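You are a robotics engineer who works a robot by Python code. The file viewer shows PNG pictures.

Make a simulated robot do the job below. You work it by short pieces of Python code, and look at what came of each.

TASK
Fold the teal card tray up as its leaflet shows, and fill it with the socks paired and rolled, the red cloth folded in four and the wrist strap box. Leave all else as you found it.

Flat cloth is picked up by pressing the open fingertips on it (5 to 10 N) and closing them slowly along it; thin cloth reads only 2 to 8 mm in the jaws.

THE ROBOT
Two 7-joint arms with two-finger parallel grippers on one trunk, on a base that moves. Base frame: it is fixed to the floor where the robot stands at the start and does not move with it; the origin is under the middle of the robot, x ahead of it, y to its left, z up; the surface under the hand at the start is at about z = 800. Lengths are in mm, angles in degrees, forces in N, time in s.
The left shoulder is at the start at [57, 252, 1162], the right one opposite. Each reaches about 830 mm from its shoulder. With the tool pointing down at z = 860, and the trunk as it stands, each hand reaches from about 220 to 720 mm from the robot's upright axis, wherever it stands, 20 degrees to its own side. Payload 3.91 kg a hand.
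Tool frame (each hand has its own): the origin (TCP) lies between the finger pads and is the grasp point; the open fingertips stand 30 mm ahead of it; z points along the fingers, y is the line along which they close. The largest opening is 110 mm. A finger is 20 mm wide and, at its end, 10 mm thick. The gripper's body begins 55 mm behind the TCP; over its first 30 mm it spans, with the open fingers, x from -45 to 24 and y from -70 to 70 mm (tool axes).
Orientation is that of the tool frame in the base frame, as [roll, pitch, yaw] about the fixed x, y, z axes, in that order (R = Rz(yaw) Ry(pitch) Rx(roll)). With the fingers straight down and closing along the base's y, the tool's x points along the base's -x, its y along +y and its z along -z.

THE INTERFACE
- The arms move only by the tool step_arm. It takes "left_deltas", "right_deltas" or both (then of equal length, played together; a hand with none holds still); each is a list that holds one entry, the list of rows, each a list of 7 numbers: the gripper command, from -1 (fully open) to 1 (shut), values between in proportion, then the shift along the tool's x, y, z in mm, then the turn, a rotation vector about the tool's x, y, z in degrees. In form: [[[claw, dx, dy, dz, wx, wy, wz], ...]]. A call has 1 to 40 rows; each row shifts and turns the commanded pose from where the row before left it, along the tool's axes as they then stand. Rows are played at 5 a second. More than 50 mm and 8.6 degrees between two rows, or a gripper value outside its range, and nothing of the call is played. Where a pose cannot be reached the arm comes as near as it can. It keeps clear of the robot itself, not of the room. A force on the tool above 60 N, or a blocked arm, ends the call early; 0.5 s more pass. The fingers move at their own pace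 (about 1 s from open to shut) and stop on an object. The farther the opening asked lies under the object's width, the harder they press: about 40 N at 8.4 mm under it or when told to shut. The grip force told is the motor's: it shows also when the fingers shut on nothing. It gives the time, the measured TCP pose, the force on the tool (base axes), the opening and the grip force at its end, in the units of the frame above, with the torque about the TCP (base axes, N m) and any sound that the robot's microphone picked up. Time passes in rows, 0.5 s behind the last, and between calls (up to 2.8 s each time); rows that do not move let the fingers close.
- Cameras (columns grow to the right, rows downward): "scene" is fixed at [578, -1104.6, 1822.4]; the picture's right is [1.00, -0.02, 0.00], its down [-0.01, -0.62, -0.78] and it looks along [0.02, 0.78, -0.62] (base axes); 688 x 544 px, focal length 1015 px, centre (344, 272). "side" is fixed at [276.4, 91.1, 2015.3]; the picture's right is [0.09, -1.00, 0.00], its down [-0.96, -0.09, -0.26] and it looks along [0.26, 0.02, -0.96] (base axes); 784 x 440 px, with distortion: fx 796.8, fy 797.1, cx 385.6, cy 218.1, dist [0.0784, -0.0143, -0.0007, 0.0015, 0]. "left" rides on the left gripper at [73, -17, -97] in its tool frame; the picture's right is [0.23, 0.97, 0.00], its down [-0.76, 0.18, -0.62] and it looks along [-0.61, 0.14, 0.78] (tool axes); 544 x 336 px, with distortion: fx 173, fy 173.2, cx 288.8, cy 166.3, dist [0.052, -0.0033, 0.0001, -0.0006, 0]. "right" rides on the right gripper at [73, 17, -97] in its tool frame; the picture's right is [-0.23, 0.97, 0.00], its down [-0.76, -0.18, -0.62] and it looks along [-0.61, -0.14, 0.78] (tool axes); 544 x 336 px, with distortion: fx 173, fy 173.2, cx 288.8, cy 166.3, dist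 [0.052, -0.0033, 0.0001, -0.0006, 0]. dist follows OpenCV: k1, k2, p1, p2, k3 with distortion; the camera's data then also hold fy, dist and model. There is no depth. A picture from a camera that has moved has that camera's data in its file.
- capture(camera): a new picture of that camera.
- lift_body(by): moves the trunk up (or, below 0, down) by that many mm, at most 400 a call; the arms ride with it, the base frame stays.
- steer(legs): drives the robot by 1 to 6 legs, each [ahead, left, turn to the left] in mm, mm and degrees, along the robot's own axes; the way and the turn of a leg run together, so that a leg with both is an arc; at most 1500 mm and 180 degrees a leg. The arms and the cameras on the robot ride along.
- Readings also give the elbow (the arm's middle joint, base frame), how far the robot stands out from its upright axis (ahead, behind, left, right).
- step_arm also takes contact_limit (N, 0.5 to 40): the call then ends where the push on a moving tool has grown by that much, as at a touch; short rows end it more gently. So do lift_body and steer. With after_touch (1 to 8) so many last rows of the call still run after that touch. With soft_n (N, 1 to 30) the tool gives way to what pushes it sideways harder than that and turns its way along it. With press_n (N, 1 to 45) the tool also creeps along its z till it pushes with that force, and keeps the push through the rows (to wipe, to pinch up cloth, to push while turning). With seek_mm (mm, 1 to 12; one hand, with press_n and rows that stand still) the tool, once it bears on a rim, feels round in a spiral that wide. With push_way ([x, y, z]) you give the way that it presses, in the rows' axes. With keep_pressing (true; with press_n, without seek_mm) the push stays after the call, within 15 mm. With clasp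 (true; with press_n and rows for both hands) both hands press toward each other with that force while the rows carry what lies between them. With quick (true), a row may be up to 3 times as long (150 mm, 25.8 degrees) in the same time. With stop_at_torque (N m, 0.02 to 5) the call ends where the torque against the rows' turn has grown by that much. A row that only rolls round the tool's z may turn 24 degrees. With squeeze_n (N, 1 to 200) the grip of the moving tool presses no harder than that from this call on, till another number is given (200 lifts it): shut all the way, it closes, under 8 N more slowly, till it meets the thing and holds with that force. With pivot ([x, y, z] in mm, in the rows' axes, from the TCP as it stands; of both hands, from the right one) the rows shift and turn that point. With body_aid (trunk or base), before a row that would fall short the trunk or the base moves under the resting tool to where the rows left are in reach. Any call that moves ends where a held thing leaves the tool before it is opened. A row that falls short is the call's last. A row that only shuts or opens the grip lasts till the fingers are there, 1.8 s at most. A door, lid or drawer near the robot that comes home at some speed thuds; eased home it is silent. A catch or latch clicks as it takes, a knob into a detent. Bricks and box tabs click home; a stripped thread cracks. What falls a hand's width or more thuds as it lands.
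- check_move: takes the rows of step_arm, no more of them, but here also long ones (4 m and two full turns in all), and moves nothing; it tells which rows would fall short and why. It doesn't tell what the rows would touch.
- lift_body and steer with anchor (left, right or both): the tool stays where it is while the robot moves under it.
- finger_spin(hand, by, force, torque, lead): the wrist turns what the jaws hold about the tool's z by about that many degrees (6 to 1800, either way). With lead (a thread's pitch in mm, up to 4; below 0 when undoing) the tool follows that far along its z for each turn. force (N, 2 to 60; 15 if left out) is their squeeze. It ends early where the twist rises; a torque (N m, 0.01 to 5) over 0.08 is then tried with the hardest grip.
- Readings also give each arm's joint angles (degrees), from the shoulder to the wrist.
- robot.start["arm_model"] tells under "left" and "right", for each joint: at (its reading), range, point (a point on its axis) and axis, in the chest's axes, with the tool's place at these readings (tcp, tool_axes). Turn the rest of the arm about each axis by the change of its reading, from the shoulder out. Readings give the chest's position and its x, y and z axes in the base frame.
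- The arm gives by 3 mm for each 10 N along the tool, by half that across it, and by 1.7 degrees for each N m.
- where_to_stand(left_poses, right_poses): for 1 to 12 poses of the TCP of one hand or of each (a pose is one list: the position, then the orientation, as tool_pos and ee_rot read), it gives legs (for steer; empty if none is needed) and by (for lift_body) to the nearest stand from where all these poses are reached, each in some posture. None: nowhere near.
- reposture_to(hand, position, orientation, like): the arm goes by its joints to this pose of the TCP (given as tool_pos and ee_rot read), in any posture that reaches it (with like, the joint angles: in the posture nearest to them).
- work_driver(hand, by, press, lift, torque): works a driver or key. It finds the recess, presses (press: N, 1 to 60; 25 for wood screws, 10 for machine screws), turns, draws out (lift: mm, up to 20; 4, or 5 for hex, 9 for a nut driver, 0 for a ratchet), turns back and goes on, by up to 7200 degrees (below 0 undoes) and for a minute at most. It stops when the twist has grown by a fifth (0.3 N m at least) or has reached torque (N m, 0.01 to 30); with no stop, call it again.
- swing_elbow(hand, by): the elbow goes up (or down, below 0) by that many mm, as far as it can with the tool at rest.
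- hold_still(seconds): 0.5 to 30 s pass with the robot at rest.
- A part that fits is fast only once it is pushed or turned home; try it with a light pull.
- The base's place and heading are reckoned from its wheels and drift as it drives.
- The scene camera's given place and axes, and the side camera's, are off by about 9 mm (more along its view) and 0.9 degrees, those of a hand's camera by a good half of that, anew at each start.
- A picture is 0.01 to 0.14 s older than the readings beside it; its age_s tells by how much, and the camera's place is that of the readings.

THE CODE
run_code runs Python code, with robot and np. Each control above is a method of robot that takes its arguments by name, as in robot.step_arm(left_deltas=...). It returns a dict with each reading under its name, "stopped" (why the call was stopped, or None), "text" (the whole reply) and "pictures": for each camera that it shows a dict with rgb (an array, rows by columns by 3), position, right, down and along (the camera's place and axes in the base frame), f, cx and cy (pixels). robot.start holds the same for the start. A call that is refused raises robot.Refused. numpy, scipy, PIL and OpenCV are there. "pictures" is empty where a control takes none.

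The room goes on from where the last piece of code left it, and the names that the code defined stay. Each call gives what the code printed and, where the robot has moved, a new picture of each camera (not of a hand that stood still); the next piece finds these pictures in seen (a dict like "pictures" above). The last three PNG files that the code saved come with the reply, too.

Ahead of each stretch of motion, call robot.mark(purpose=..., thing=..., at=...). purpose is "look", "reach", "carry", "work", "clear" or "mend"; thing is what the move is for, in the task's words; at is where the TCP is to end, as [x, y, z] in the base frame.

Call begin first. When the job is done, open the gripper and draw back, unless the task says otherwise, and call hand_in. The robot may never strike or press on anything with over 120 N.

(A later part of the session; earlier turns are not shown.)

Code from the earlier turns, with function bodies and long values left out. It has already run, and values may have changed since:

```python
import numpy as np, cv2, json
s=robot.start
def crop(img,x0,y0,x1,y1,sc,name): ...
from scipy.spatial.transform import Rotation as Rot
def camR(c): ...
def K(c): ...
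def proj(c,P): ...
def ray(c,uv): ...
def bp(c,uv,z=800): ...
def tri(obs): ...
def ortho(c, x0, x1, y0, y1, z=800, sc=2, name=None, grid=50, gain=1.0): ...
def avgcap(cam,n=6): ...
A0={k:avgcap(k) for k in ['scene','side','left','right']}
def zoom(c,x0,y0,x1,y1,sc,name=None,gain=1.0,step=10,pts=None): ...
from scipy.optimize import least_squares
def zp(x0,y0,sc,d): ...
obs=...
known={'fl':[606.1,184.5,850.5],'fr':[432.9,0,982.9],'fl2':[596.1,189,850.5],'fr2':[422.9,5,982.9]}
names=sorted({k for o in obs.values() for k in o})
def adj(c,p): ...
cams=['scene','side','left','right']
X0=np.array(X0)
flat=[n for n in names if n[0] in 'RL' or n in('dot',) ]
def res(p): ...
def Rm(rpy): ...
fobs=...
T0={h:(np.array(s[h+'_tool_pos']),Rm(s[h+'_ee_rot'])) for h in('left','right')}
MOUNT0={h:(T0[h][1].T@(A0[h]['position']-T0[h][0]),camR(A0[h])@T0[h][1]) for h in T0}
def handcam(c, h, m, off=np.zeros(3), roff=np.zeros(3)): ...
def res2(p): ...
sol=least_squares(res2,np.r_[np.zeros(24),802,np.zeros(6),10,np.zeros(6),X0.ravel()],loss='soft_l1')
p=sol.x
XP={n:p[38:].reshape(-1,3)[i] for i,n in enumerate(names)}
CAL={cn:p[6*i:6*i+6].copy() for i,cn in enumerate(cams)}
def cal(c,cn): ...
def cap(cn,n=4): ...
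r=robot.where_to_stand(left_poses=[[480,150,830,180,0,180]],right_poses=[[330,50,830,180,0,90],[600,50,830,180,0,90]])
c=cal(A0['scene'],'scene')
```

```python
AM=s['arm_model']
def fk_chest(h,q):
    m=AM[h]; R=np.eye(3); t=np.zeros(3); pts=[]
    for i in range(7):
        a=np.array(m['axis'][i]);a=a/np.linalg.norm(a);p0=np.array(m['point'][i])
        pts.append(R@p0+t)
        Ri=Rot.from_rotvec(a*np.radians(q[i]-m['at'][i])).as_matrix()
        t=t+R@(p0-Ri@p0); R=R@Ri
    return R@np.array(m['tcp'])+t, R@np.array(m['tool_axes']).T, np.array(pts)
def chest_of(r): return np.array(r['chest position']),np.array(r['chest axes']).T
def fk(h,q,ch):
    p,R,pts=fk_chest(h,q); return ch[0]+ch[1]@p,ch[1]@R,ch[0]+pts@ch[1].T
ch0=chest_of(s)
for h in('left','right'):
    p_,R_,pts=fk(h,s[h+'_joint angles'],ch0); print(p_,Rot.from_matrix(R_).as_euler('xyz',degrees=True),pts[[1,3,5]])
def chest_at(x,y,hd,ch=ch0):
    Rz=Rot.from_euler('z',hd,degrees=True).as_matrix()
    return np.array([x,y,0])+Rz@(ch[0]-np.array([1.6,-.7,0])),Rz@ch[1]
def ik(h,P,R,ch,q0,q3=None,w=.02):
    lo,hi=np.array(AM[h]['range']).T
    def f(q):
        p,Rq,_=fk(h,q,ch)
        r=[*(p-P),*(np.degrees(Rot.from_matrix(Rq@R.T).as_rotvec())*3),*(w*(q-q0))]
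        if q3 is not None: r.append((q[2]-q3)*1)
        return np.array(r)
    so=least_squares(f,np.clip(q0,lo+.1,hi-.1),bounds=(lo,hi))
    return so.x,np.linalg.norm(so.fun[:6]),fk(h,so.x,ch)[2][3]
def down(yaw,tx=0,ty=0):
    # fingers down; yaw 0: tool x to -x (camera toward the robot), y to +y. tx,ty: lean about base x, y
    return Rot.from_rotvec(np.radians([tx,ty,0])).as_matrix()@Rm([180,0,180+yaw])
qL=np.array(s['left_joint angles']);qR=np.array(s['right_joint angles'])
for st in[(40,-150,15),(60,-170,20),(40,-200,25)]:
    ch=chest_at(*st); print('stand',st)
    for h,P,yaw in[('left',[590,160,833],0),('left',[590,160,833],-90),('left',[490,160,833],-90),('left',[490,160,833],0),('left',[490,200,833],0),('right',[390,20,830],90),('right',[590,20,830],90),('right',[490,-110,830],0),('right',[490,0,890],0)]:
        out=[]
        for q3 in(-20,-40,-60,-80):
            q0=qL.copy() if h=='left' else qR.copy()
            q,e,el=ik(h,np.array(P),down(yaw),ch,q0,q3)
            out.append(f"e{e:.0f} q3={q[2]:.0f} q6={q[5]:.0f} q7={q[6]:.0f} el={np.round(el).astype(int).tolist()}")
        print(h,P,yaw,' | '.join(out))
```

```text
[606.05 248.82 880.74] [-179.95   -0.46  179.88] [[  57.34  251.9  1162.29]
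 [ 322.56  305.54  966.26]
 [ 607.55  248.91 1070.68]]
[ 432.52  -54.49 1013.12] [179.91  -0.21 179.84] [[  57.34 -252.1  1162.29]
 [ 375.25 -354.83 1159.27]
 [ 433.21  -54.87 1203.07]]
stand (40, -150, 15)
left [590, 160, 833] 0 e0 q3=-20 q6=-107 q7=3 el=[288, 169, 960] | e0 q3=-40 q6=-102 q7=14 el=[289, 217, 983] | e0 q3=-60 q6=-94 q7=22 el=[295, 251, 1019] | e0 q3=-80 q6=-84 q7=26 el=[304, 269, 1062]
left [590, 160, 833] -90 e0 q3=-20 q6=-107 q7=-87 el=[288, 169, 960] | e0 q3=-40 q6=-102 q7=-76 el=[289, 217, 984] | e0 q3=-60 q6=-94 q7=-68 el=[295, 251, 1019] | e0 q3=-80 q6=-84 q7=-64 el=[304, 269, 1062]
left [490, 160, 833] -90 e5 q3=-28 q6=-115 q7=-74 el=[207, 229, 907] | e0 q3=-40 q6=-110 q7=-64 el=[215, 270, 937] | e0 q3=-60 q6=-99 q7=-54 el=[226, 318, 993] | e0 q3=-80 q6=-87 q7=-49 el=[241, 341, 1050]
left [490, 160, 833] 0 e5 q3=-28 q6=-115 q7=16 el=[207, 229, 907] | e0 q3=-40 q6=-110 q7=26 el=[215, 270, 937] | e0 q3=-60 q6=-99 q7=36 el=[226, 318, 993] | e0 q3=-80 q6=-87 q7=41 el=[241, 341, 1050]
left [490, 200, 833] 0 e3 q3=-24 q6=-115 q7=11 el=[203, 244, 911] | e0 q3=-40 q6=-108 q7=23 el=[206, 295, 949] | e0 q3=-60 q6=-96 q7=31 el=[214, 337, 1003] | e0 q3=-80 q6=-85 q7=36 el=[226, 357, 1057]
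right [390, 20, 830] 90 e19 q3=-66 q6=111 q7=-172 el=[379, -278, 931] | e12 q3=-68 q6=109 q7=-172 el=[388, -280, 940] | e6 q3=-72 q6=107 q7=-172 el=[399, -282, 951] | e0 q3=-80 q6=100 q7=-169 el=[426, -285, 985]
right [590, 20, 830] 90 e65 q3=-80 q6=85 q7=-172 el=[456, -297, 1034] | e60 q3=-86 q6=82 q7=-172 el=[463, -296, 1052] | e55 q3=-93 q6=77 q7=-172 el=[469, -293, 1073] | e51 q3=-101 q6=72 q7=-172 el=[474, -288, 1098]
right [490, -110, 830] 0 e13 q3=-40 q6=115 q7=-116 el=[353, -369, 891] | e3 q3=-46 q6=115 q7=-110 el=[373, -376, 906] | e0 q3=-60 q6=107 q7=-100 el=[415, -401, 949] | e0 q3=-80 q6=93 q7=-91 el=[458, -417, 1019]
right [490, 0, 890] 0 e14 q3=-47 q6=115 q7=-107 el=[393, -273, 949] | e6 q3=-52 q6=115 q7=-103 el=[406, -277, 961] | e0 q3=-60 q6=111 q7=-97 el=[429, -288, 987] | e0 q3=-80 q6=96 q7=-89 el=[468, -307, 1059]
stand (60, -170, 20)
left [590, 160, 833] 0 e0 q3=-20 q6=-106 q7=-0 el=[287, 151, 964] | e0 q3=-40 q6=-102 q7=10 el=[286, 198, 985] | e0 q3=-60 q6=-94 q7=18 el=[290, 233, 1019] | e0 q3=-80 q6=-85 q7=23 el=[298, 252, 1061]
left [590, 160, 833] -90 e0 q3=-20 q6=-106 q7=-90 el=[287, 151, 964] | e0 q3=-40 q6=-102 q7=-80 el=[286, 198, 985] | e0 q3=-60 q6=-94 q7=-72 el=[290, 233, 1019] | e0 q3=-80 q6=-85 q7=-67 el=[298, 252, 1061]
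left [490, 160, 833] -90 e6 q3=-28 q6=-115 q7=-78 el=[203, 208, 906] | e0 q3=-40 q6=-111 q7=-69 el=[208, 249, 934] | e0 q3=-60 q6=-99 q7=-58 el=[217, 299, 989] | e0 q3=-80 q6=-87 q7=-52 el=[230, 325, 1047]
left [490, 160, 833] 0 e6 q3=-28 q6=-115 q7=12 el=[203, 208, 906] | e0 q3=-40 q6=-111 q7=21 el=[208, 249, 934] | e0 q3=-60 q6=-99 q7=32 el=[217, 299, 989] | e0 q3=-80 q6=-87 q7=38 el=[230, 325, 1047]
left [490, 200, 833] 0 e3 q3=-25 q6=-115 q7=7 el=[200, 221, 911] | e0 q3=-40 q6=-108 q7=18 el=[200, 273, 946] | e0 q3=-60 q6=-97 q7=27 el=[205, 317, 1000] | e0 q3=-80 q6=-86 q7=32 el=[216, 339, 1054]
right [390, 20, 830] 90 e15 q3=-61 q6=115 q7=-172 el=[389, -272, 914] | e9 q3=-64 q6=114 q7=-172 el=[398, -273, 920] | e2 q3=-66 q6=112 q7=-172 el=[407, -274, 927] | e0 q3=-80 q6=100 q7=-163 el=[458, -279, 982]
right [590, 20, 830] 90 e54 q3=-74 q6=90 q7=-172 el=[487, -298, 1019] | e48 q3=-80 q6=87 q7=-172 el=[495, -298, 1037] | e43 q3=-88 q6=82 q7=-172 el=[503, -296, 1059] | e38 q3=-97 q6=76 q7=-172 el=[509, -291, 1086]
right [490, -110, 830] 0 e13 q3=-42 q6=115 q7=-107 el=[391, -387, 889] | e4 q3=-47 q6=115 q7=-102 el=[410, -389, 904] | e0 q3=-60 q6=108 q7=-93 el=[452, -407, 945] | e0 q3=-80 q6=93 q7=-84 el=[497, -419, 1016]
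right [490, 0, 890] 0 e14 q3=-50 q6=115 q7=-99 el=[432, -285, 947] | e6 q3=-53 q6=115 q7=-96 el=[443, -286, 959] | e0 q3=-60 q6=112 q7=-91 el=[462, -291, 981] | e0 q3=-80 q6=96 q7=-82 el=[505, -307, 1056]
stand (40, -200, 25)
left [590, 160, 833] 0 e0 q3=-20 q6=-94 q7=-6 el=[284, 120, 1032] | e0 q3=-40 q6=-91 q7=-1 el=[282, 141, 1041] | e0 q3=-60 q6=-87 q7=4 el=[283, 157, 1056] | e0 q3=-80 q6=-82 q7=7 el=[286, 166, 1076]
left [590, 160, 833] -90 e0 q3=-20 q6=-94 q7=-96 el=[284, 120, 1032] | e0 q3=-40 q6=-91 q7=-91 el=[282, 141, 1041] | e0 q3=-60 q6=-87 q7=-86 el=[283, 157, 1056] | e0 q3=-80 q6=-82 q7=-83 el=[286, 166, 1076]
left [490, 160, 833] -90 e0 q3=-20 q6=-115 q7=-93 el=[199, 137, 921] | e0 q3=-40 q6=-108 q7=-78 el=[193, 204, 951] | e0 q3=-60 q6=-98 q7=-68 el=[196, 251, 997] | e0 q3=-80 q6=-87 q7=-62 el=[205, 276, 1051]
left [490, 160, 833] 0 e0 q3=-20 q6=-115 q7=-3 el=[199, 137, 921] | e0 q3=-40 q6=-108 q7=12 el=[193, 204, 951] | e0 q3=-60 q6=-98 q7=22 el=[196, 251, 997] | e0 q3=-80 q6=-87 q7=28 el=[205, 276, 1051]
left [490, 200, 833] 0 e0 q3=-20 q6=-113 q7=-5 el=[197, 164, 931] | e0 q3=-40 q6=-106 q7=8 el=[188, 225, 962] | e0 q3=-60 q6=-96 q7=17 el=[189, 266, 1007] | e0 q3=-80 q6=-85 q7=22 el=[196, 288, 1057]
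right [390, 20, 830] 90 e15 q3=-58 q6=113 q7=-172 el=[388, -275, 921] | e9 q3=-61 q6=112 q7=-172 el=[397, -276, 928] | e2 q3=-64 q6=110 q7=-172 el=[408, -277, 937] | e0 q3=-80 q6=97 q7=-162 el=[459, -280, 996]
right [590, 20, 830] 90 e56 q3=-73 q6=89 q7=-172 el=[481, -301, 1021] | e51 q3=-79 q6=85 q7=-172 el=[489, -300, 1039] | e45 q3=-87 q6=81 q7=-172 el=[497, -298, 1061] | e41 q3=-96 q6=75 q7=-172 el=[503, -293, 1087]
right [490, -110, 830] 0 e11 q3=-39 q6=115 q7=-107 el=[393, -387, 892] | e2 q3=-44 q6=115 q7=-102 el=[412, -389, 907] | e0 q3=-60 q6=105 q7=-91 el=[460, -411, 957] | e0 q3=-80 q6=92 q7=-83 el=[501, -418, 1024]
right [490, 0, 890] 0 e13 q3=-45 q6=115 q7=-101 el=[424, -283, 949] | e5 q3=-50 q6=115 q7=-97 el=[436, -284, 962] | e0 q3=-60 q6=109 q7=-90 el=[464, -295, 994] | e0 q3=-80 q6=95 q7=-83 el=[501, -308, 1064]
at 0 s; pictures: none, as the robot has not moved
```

```python
from scipy.spatial.transform import Slerp
ST=dict(s); LOG=[]
def upd(r,show=True):
    for k,v in r.items():
        if k not in('pictures','text'): ST[k]=v
    LOG.append(r['text'])
    if show: brief(r)
    return r
KNOWN=set(s.keys())
def brief(r):
    print('t',r.get('time_s'),'stopped:',r.get('stopped'))
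    for h in('left','right'):
        if h+'_tool_pos' in r:
            print(' ',h[0],r[h+'_tool_pos'],r[h+'_ee_rot'],'F',r.get(h+'_wrist_force'),'T',r.get(h+'_torque'),'w',r.get(h+'_gripper_width'),r.get(h+'_gripper_force'),'el',r.get(h+'_elbow'))
    ex={k:v for k,v in r.items() if k not in KNOWN}
    if ex: print('  extra',ex)
def pose(h): return np.array(ST[h+'_tool_pos'],float),Rm(ST[h+'_ee_rot'])
GRIP={'left':-1.,'right':-1.}
def gw(w): return float(np.clip(1-2*w/110,-1,1))
def rows_from(h,seq,start=None):
    p,R=start if start is not None else pose(h); out=[]
    for P,Q,g in seq:
        P=np.array(P,float)
        out.append([float(g),*map(float,R.T@(P-p)),*map(float,Rot.from_matrix(R.T@Q).as_rotvec(degrees=True))]); p,R=P,Q
    return out
def plan(h,wps,v=35,w=8,n=None,start=None,smooth=True,g0=None):
    """wps: list of (pos,R or None,grip or None). A flowing path through them, with rounded corners."""
    p,R=start if start is not None else pose(h); g=GRIP[h] if g0 is None else g0
    Ps=[p];Rs=[R];Gs=[g];T=[0]
    for P,Q,G in wps:
        P=np.array(P,float);Q=Rs[-1] if Q is None else Q;G=Gs[-1] if G is None else G
        d=max(np.linalg.norm(P-Ps[-1])/v,np.degrees(Rot.from_matrix(Rs[-1].T@Q).magnitude())/w,abs(G-Gs[-1])/.5,1e-3)
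        Ps.append(P);Rs.append(Q);Gs.append(G);T.append(T[-1]+d)
    T=np.array(T);Ps=np.array(Ps);N=n or max(1,int(np.ceil(T[-1])))
    ts=np.linspace(0,T[-1],N+1)[1:]; ts[-1]=T[-1]
    sl=Slerp(T,Rot.from_matrix(np.array(Rs)))
    return [(np.array([np.interp(t,T,Ps[:,k]) for k in range(3)]),sl(t).as_matrix(),float(np.interp(t,T,Gs))) for t in ts]
CMD={}
def run(L=None,R=None,show=True,startL=None,startR=None,check=False,**kw):
    a={}
    n=max(len(L or []),len(R or []))
    for h,seq,st in(('left',L,startL),('right',R,startR)):
        if seq:
            seq=list(seq)+[seq[-1]]*(n-len(seq)); a[h+'_deltas']=[rows_from(h,seq,st)]
    if check: return robot.check_move(**a)['text']
    r=robot.step_arm(**a,**kw)
    for h,seq in(('left',L),('right',R)):
        if seq: GRIP[h]=seq[-1][2]; CMD[h]=(np.array(seq[-1][0],float),seq[-1][1])
    return upd(r,show)
def drive(x,y,hd,**kw):
    x0,y0,h0=ST['robot x, y, heading']; dh=hd-h0; a=np.radians(h0+dh/2); k=np.sinc(np.radians(dh)/2/np.pi)
    d=np.array([[np.cos(a),np.sin(a)],[-np.sin(a),np.cos(a)]])@np.array([x-x0,y-y0])/k
    r=upd(robot.steer(legs=[[float(d[0]),float(d[1]),float(dh)]],**kw)); print(r['robot x, y, heading'],r['chest position']); return r
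def mark(p,t,at): robot.mark(purpose=p,thing=t,at=[float(round(x,1)) for x in at])
ch=chest_at(50,-200,22)
for h,P,yaw in[('left',[590,175,833],-94),('left',[513,160,833],-92),('right',[410,0,830],-92),('right',[610,-10,830],-92)]:
    q,e,el=ik(h,np.array(P),down(yaw),ch,qL if h=='left' else qR); print(h,P,q,e,el)
mark('reach','teal card tray',[516,258,880])
r=drive(50,-200,22)
print(r['text'])
```

```text
left [590, 175, 833] [ 83.15   3.83 -38.43  46.85  34.29 -96.98 -91.8 ] 0.026221460986930088 [ 281.56  169.9  1010.26]
left [513, 160, 833] [  71.87   16.05  -42.34   78.07   41.39 -106.12  -77.15] 0.013703764367525484 [216.54 218.05 959.3 ]
right [410, 0, 830] [  84.79    5.15  -81.56   92.62 -119.22   96.12   17.67] 0.019606558899449365 [ 467.69 -302.74 1001.82]
right [610, -10, 830] [  97.46    5.02  -86.09   55.44 -105.18   82.53  -15.15] 0.01373462216390587 [ 492.72 -291.56 1067.72]
t 2.5 stopped: None
  l [514.0, 268.8, 880.6] [-180.0, -0.5, -157.9] F [0.0, 0.0, 0.2] T [0.0, 0.0, 0.0] w 109.9 0.1 el [230.9, 213.8, 966.0]
  r [468.7, -77.8, 1012.9] [180.0, -0.2, -158.0] F [-0.4, 0.0, 0.2] T [0.0, -0.05, 0.0] w 109.9 0.1 el [529.0, -378.0, 1159.1]
[49.2, -191.5, 22.2] [83.7, -176.0, 1170.5]
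time_s: 2.5
left_tool_pos: [514.0, 268.8, 880.6]
left_ee_rot: [-180.0, -0.5, -157.9]
left_wrist_force: [0.0, 0.0, 0.2]
left_torque: [0.0, 0.0, 0.0]
left_gripper_width: 109.9
left_gripper_force: 0.1
left_joint angles: [72.8, 10.8, -17.2, 70.4, 22.2, -115.4, 13.4]
left_elbow: [230.9, 213.8, 966.0]
right_tool_pos: [468.7, -77.8, 1012.9]
right_ee_rot: [180.0, -0.2, -158.0]
right_wrist_force: [-0.4, 0.0, 0.2]
right_torque: [0.0, -0.05, 0.0]
right_gripper_width: 109.9
right_gripper_force: 0.1
right_joint angles: [112.9, 23.0, -81.4, 107.7, -88.5, 98.0, -95.1]
right_elbow: [529.0, -378.0, 1159.1]
trunk travel left (down, up): [-424.0, 91.0]
robot x, y, heading: [49.2, -191.5, 22.2]
stands out: [650.0, 280.0, 370.0, 410.0]
chest position: [83.7, -176.0, 1170.5]
chest axes: [[0.8444, 0.3443, -0.4104], [-0.3776, 0.926, -0.0002], [0.3799, 0.1552, 0.9119]]
at 2 s; pictures: scene, right, left, side
```

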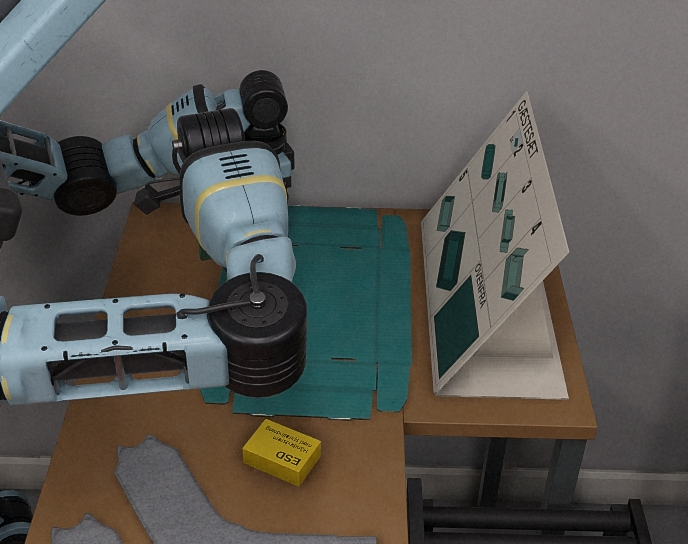

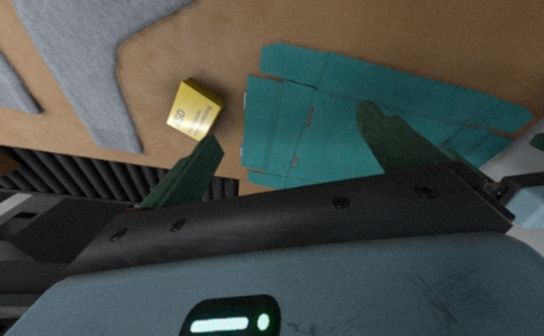

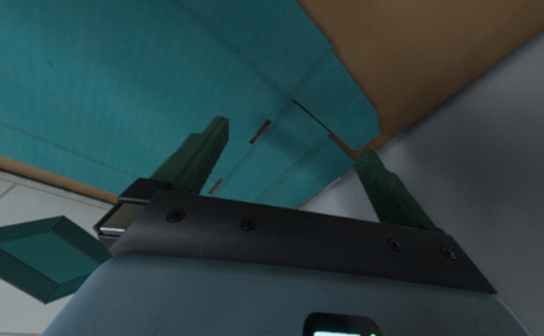

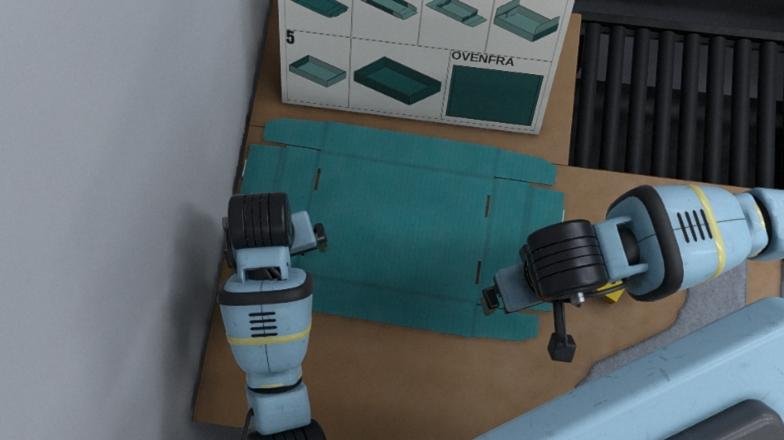

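```python
def Rz(a): return Rot.from_euler('z',a,degrees=True).as_matrix()
TR=dict(c=np.array([586.7,106.15,0]),a=-4.0)
def TW(P,tr=None):
    tr=tr or TR; return np.asarray(P,float)@Rz(tr['a']).T+tr['c']
def TL(P,tr=None):
    tr=tr or TR; return (np.asarray(P,float)-tr['c'])@Rz(tr['a'])
def inl(c,tr=None):
    tr=tr or TR; c=dict(c); c['position']=TL(c['position'],tr)
    for k in('right','down','along'): c[k]=np.array(c[k])@Rz(tr['a'])
    return c
B={k:cap(k,6) for k in cams}
ortho(inl(B['side']),-180,180,-280,280,803.5,2.5,'a.png',grid=20,gain=1.5)
ortho(inl(B['right']),-180,180,-280,280,803.5,2.5,'b.png',grid=20,gain=1.5)
ortho(inl(B['left']),-180,180,-280,280,803.5,2.5,'c.png',grid=20,gain=1.5)
for n in names: print(n,TL(XP[n]))
```

```text
LFa [ 35.3  135.2  803.78]
LFb [ 71.22 135.24 803.76]
LNa [-71.57 135.55 803.78]
LNb [-35.06 135.56 803.71]
RFa [  34.89 -135.47  803.73]
RFb [  71.31 -135.29  803.72]
RNa [ -71.23 -135.51  803.75]
RNb [ -35.33 -135.35  803.84]
cLF [102.35 138.89 803.13]
cLN [-101.91  139.32  802.92]
cRF [ 101.82 -139.3   803.5 ]
cRN [-102.   -139.85  803.38]
dot [  4.88 -24.25 803.76]
dot2 [ -32.54 -164.84  803.98]
dot3 [ 125.56 -218.68  803.14]
fl [ 14.37  78.59 850.04]
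fl2 [  3.74  82.44 849.75]
fr [-139.07 -233.53  983.54]
fr2 [-157.94 -108.91  983.68]
iLF [ 94.51 252.32 802.81]
iLN [-95.68 254.35 801.01]
iRF [  94.65 -250.52  802.53]
iRN [ -94.32 -250.82  802.13]
lfL [172.23 216.19 803.85]
lfR [ 183.97 -199.48  807.13]
wRF [ 152.35 -139.82  802.44]
wRN [-151.84 -140.41  803.76]
at 2 s; pictures: a.png, b.png, c.png
```

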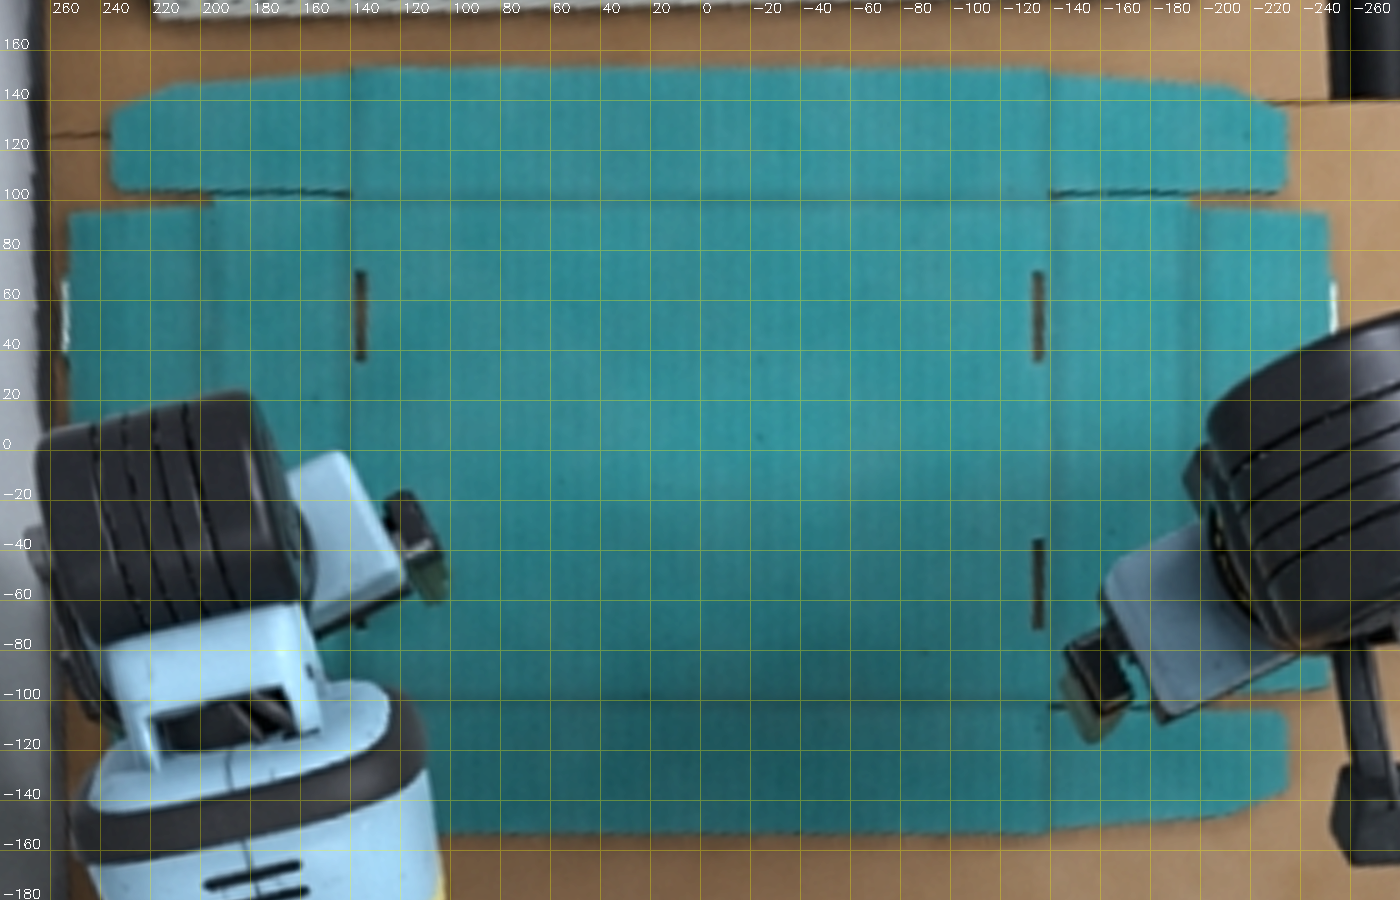

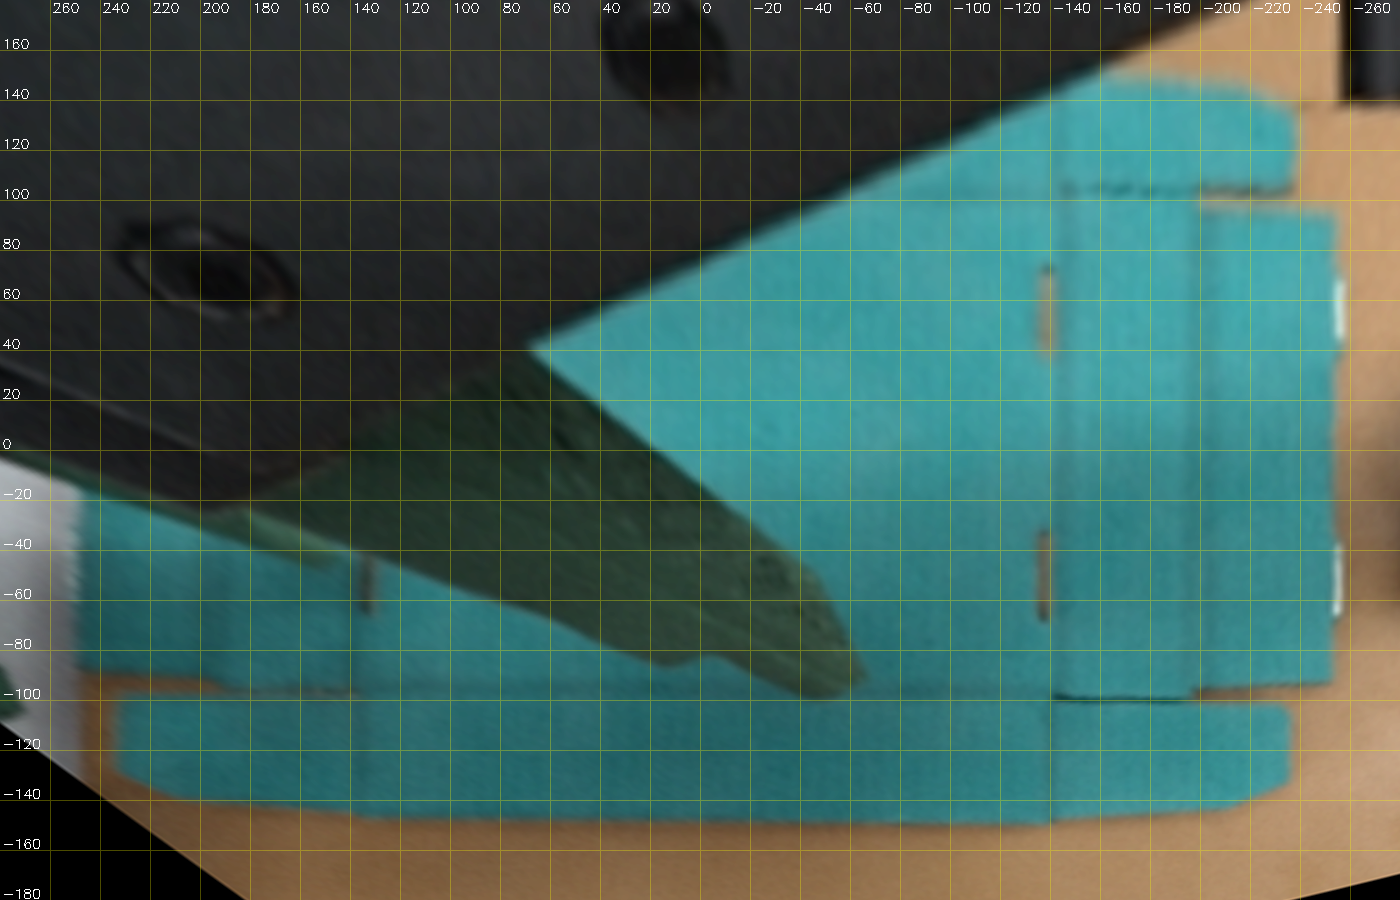

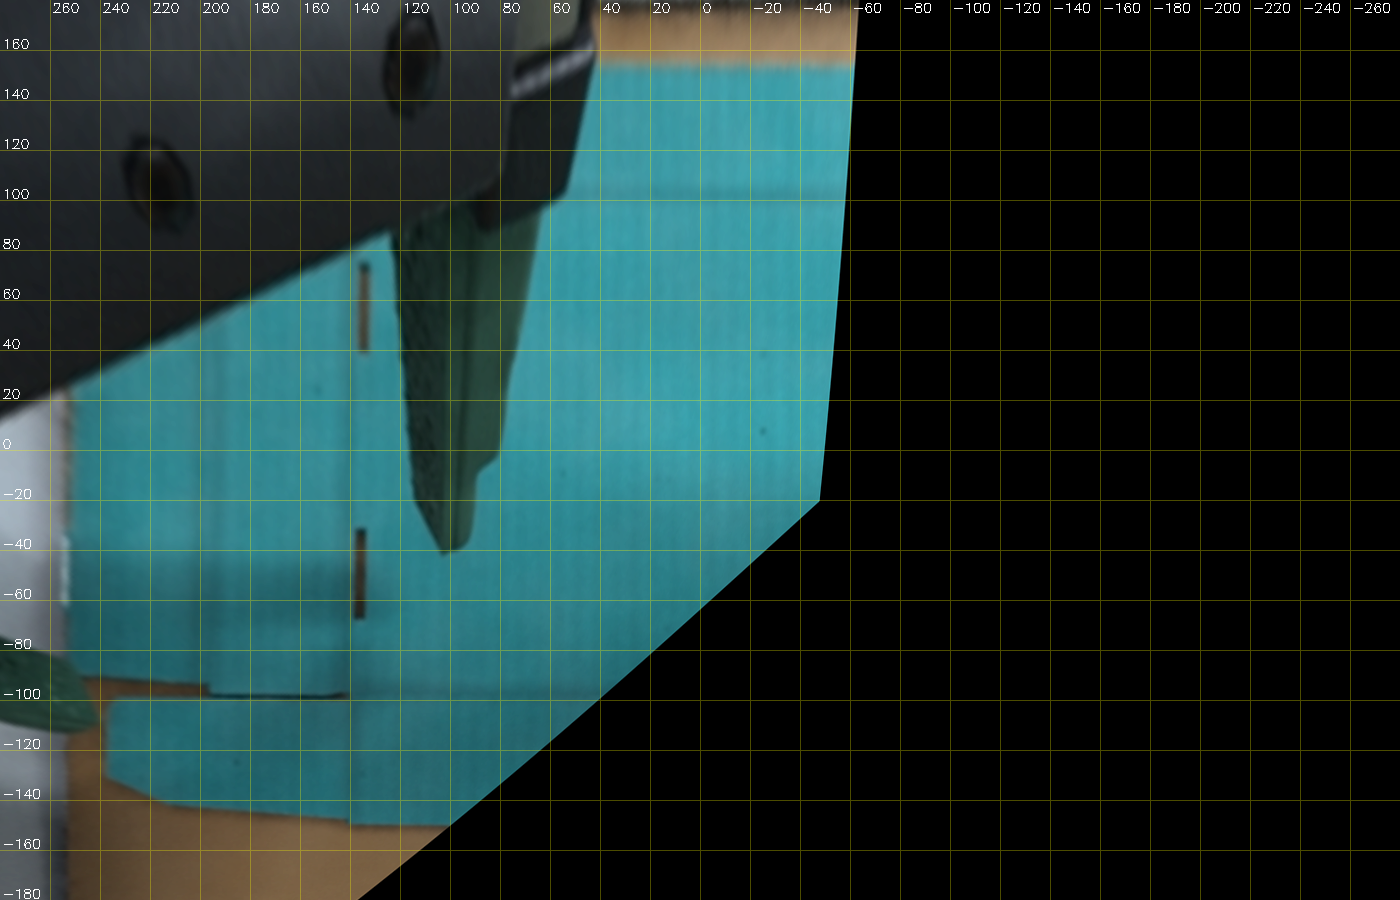

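```python
c=cal(A0['scene'],'scene')
bot=bp(c,[[298,485.5],[243,463],[320,455]],801); print(bot)
for z in(826,829,832,835): print(z,bp(c,[[298,471.5],[242,448],[320.5,440.5],[266,418.5]],z)[:,:2].tolist())
TR['c']=np.array([589.7,105.2,0])
PL=TW([0,72,845])
L=plan('left',[(PL+[-20,10,20],down(-70),gw(85)),(PL,down(-94),gw(80))])
Rr=plan('right',[([415,-20,900],down(-93),-1)],n=len(L))
print(len(L),run(L,Rr,check=True))
mark('reach','teal card tray',PL)
r=run(L,Rr)
```

```text
[[ 566.54 -265.51  801.  ]
 [ 494.4  -227.2   801.  ]
 [ 595.08 -214.58  801.  ]]
826 [[566.7900660248755, -263.7751472825222], [494.0326255194762, -223.66113024532353], [595.6870546961278, -211.79887166891695], [523.2861164107202, -171.8899609773324]]
829 [[566.8448603783485, -266.34352818176023], [494.30672307691555, -226.35042156140844], [595.6547486491941, -214.52391783418295], [523.4720390098997, -174.73529933430666]]
832 [[566.8996547318216, -268.91190908099827], [494.58082063435484, -229.03971287749323], [595.6224426022604, -217.24896399944907], [523.6579616090793, -177.5806376912809]]
835 [[566.9544490852945, -271.4802899802363], [494.8549181917942, -231.72900419357825], [595.5901365553267, -219.9740101647152], [523.8438842082589, -180.42597604825517]]
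15 every row is in reach
t 6.4 stopped: None
  l [595.1, 176.6, 844.9] [-179.8, 0.0, 85.8] F [0.0, -0.1, 0.0] T [0.01, 0.0, 0.0] w 78.9 0.1 el [287.1, 180.0, 1026.0]
  r [415.0, -20.5, 900.1] [-180.0, -0.1, 86.9] F [-0.3, 0.0, 0.0] T [0.0, -0.03, 0.0] w 109.9 0.1 el [508.9, -315.2, 1082.9]
  extra {"left joints allow a turn about the tool's z of": [90.0, -280.0], "right joints allow a turn about the tool's z of": [150.0, -200.0]}
at 6 s; pictures: scene, right, left, side
```

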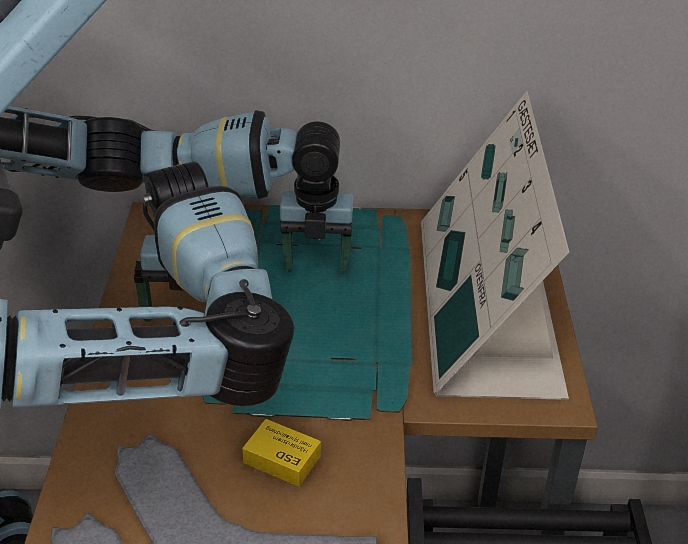

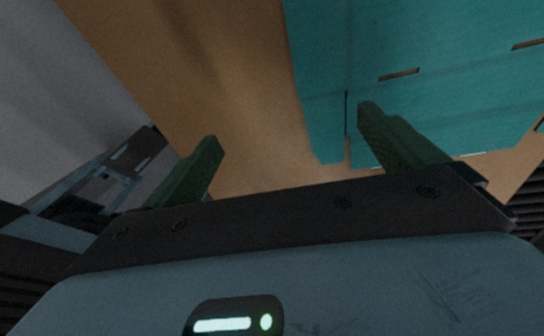

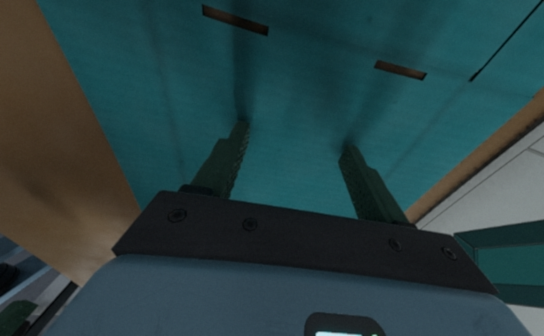

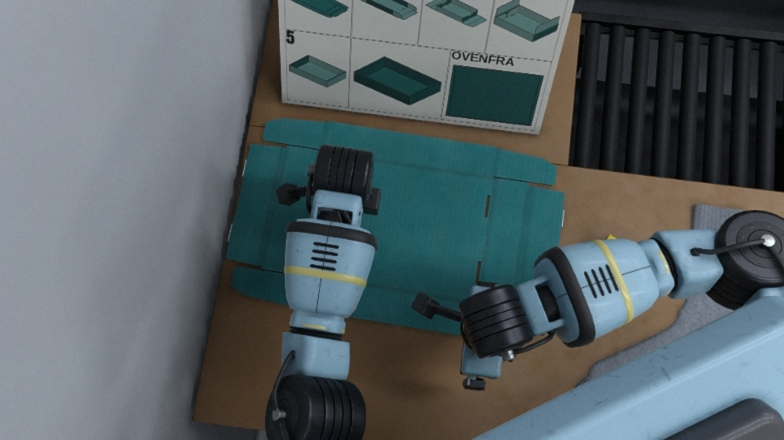

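```python
p_,R_=pose('left')
mark('reach','teal card tray',[p_[0],p_[1],833])
r=run([(p_+[0,0,-z],down(-94),GRIP['left']) for z in(5,10,14,18)],contact_limit=4)
p_,R_=pose('left'); ZL=p_[2]
loc=TL(p_); TR2=dict(c=np.array([511,100,0.]),a=-3.)
tgt=TW(loc,TR2)
mark('carry','teal card tray',tgt)
seq=[(p_,down(-94),GRIP['left'])]*2+plan('left',[(tgt,down(-93),None)],v=14)
r=run(seq,press_n=10)
print(r['text'])
```

```text
t 7.5 stopped: stopped in row 3 (left hand): the force on the tool changed by as much as was asked; the commanded pose now lies on the row's line, as far along as the tool got
  l [595.3, 177.1, 837.6] [-180.0, 0.0, 86.2] F [0.3, 0.1, -0.2] T [-0.01, 0.06, 0.0] w 78.9 0.2 el [287.1, 179.1, 1023.0]
  r [414.9, -20.4, 900.2] [-180.0, 0.0, 87.0] F [-0.3, -0.4, 0.1] T [0.05, -0.04, 0.0] w 109.9 0.1 el [508.9, -315.2, 1082.9]
  extra {"left joints allow a turn about the tool's z of": [90.0, -280.0], 'stopped in row 3 (left hand)': "the force on the tool changed by as much as was asked; the commanded pose now lies on the row's line, as far along as the tool got"}
t 9.5 stopped: None
  l [517.0, 171.3, 836.3] [-179.9, -0.2, 86.6] F [2.4, 0.2, 9.2] T [0.03, 0.33, 0.02] w 78.7 0.1 el [219.9, 225.0, 963.0]
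  r [414.7, -20.7, 900.3] [-180.0, -0.1, 87.0] F [-0.2, 0.2, 0.1] T [-0.03, -0.03, 0.0] w 109.9 0.0 el [508.9, -314.7, 1084.0]
  extra {"left joints allow a turn about the tool's z of": [100.0, -230.0]}
time_s: 9.5
left_tool_pos: [517.0, 171.3, 836.3]
left_ee_rot: [-179.9, -0.2, 86.6]
left_wrist_force: [2.4, 0.2, 9.2]
left_torque: [0.03, 0.33, 0.02]
left_gripper_width: 78.7
left_gripper_force: 0.1
left_joint angles: [72.8, 15.2, -42.3, 76.3, 41.0, -106.2, -79.4]
left_elbow: [219.9, 225.0, 963.0]
right_tool_pos: [414.7, -20.7, 900.3]
right_ee_rot: [-180.0, -0.1, 87.0]
right_wrist_force: [-0.2, 0.2, 0.1]
right_torque: [-0.03, -0.03, 0.0]
right_gripper_width: 109.9
right_gripper_force: 0.0
right_joint angles: [100.3, 11.4, -87.7, 102.8, -103.5, 92.5, 26.0]
right_elbow: [508.9, -314.7, 1084.0]
left joints allow a turn about the tool's z of: [100.0, -230.0]
trunk travel left (down, up): [-424.0, 91.0]
robot x, y, heading: [49.3, -191.8, 22.2]
stands out: [630.0, 280.0, 400.0, 340.0]
chest position: [83.4, -176.6, 1170.6]
chest axes: [[0.8445, 0.3446, -0.4099], [-0.3778, 0.9259, 0.0001], [0.3795, 0.1547, 0.9121]]
at 10 s; pictures: scene, left, side
```

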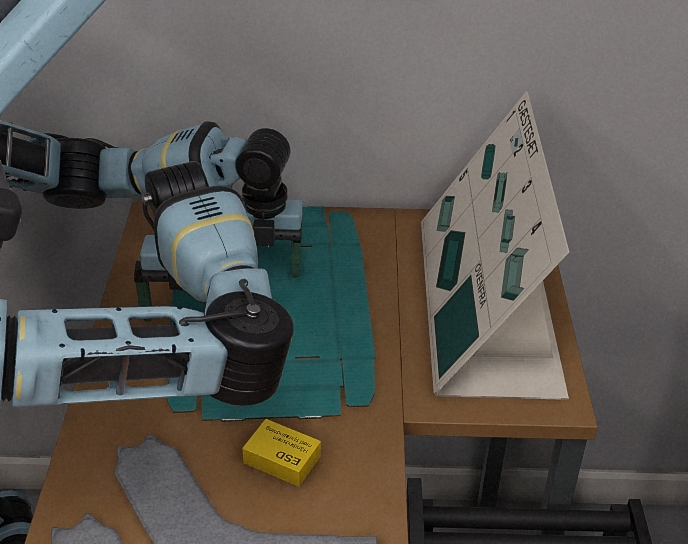

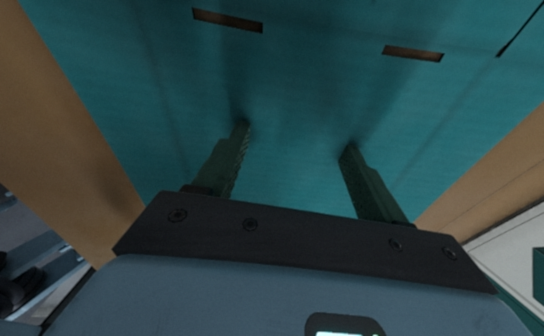

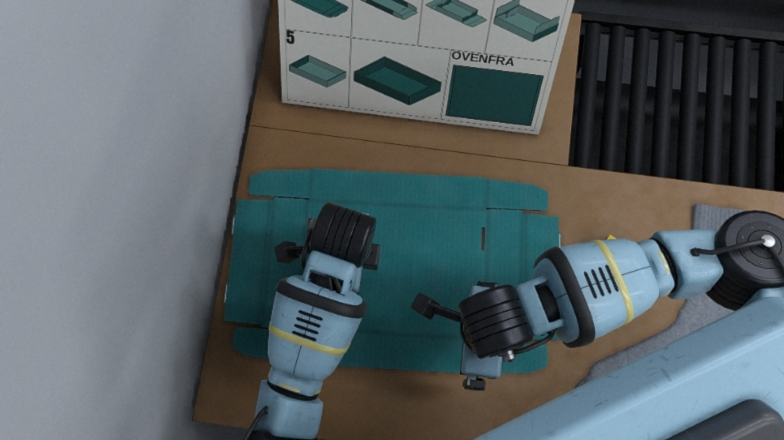

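```python
from scipy.ndimage import map_coordinates
def segs_flat():
    S=[]
    for sv in(1,-1):
        S.append(((sv*152.5,-135),(sv*152.5,135),(sv,0)))
        for su in(1,-1):
            S.append(((sv*108,su*235),(sv*130,su*235),(0,su)))
    for su in(1,-1):
        S+= [((-92,su*251.5),(-74,su*251.5),(0,su)),((-32,su*251.5),(32,su*251.5),(0,su)),((74,su*251.5),(92,su*251.5),(0,su))]
    return S
def tealness(img):
    f=img.astype(float)+3; return (f[...,1]+f[...,2]-2*f[...,0])/(f.sum(2))
def fit_blank(c,S,z,tr0,rng=14,slots=True):
    tr=dict(tr0); te=tealness(c['rgb']); H,W=te.shape
    for it in range(4):
        A=[];b=[]
        ts=np.arange(-rng,rng+.01,.5) if it<2 else np.arange(-6,6.01,.25)
        items=[(a,b_,n,'e') for a,b_,n in S]
        if slots:
            for su in(1,-1):
                for sv in(1,-1): items.append(((sv*42,su*135.4),(sv*64,su*135.4),(0,1),'s'))
        for a,b_,n,kind in items:
            a=np.array(a,float);b_=np.array(b_,float);n=np.array(n,float)
            for t in np.linspace(0,1,max(3,int(np.linalg.norm(b_-a)/5))):
                q=a+(b_-a)*t; P=np.c_[q+ts[:,None]*n,np.full(len(ts),z)]
                uv=proj(c,TW(P,tr))
                if uv.min()<1 or uv[:,0].max()>W-2 or uv[:,1].max()>H-2: continue
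                v=map_coordinates(te,uv[:,::-1].T,order=1)
                if kind=='e':
                    if v[0]<.25 or v[-1]>-.15: continue
                    k=np.argmax(v<(v[0]+v[-1])/2); d=ts[k]
                else:
                    if min(v[0],v[-1])<.25 or v.min()>.15: continue
                    w=np.clip(min(v[0],v[-1])*.8-v,0,None); d=(w*ts).sum()/w.sum()
                A.append([n[0],n[1],(-q[1]*n[0]+q[0]*n[1])*np.pi/180]);b.append(d)
        if len(A)<5: return None
        A=np.array(A);b=np.array(b)
        so=least_squares(lambda x:np.r_[A@x-b,x*.02],np.zeros(3),loss='soft_l1',f_scale=.7)
        tr=dict(c=TW([so.x[0],so.x[1],0],tr),a=tr['a']+so.x[2])
    print('n',len(A),'nu',int((abs(A[:,1])>0).sum()),'rms',np.std(so.fun).round(2),tr['c'],round(tr['a'],2))
    return tr
B={k:cap(k,4) for k in cams}
t0=dict(c=np.array([508,103,0.]),a=1.)
F={k:fit_blank(B[k],segs_flat(),z,t0) for k,z in(('side',803.5),('scene',803.5),('left',806.5),('right',805))}
ortho(B['side'],250,780,-300,420,803,1.8,'a.png',gain=1.5)
ortho(inl(B['right'],F['side']),-180,180,-280,280,805,2.5,'b.png',grid=20,gain=1.5)
ortho(inl(B['left'],F['side']),-180,180,-280,280,806.5,2.5,'c.png',grid=20,gain=1.5)
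```

```text
n 127 nu 38 rms 0.38 [519.03 104.65   0.  ] 2.09
n 95 nu 34 rms 0.35 [519.34 103.71   0.  ] 2.14
n 64 nu 7 rms 1.03 [521.89 104.27   0.  ] 1.74
n 14 nu 14 rms 0.67 [507.97 104.7    0.  ] 1.43
at 10 s; pictures: a.png, b.png, c.png
```

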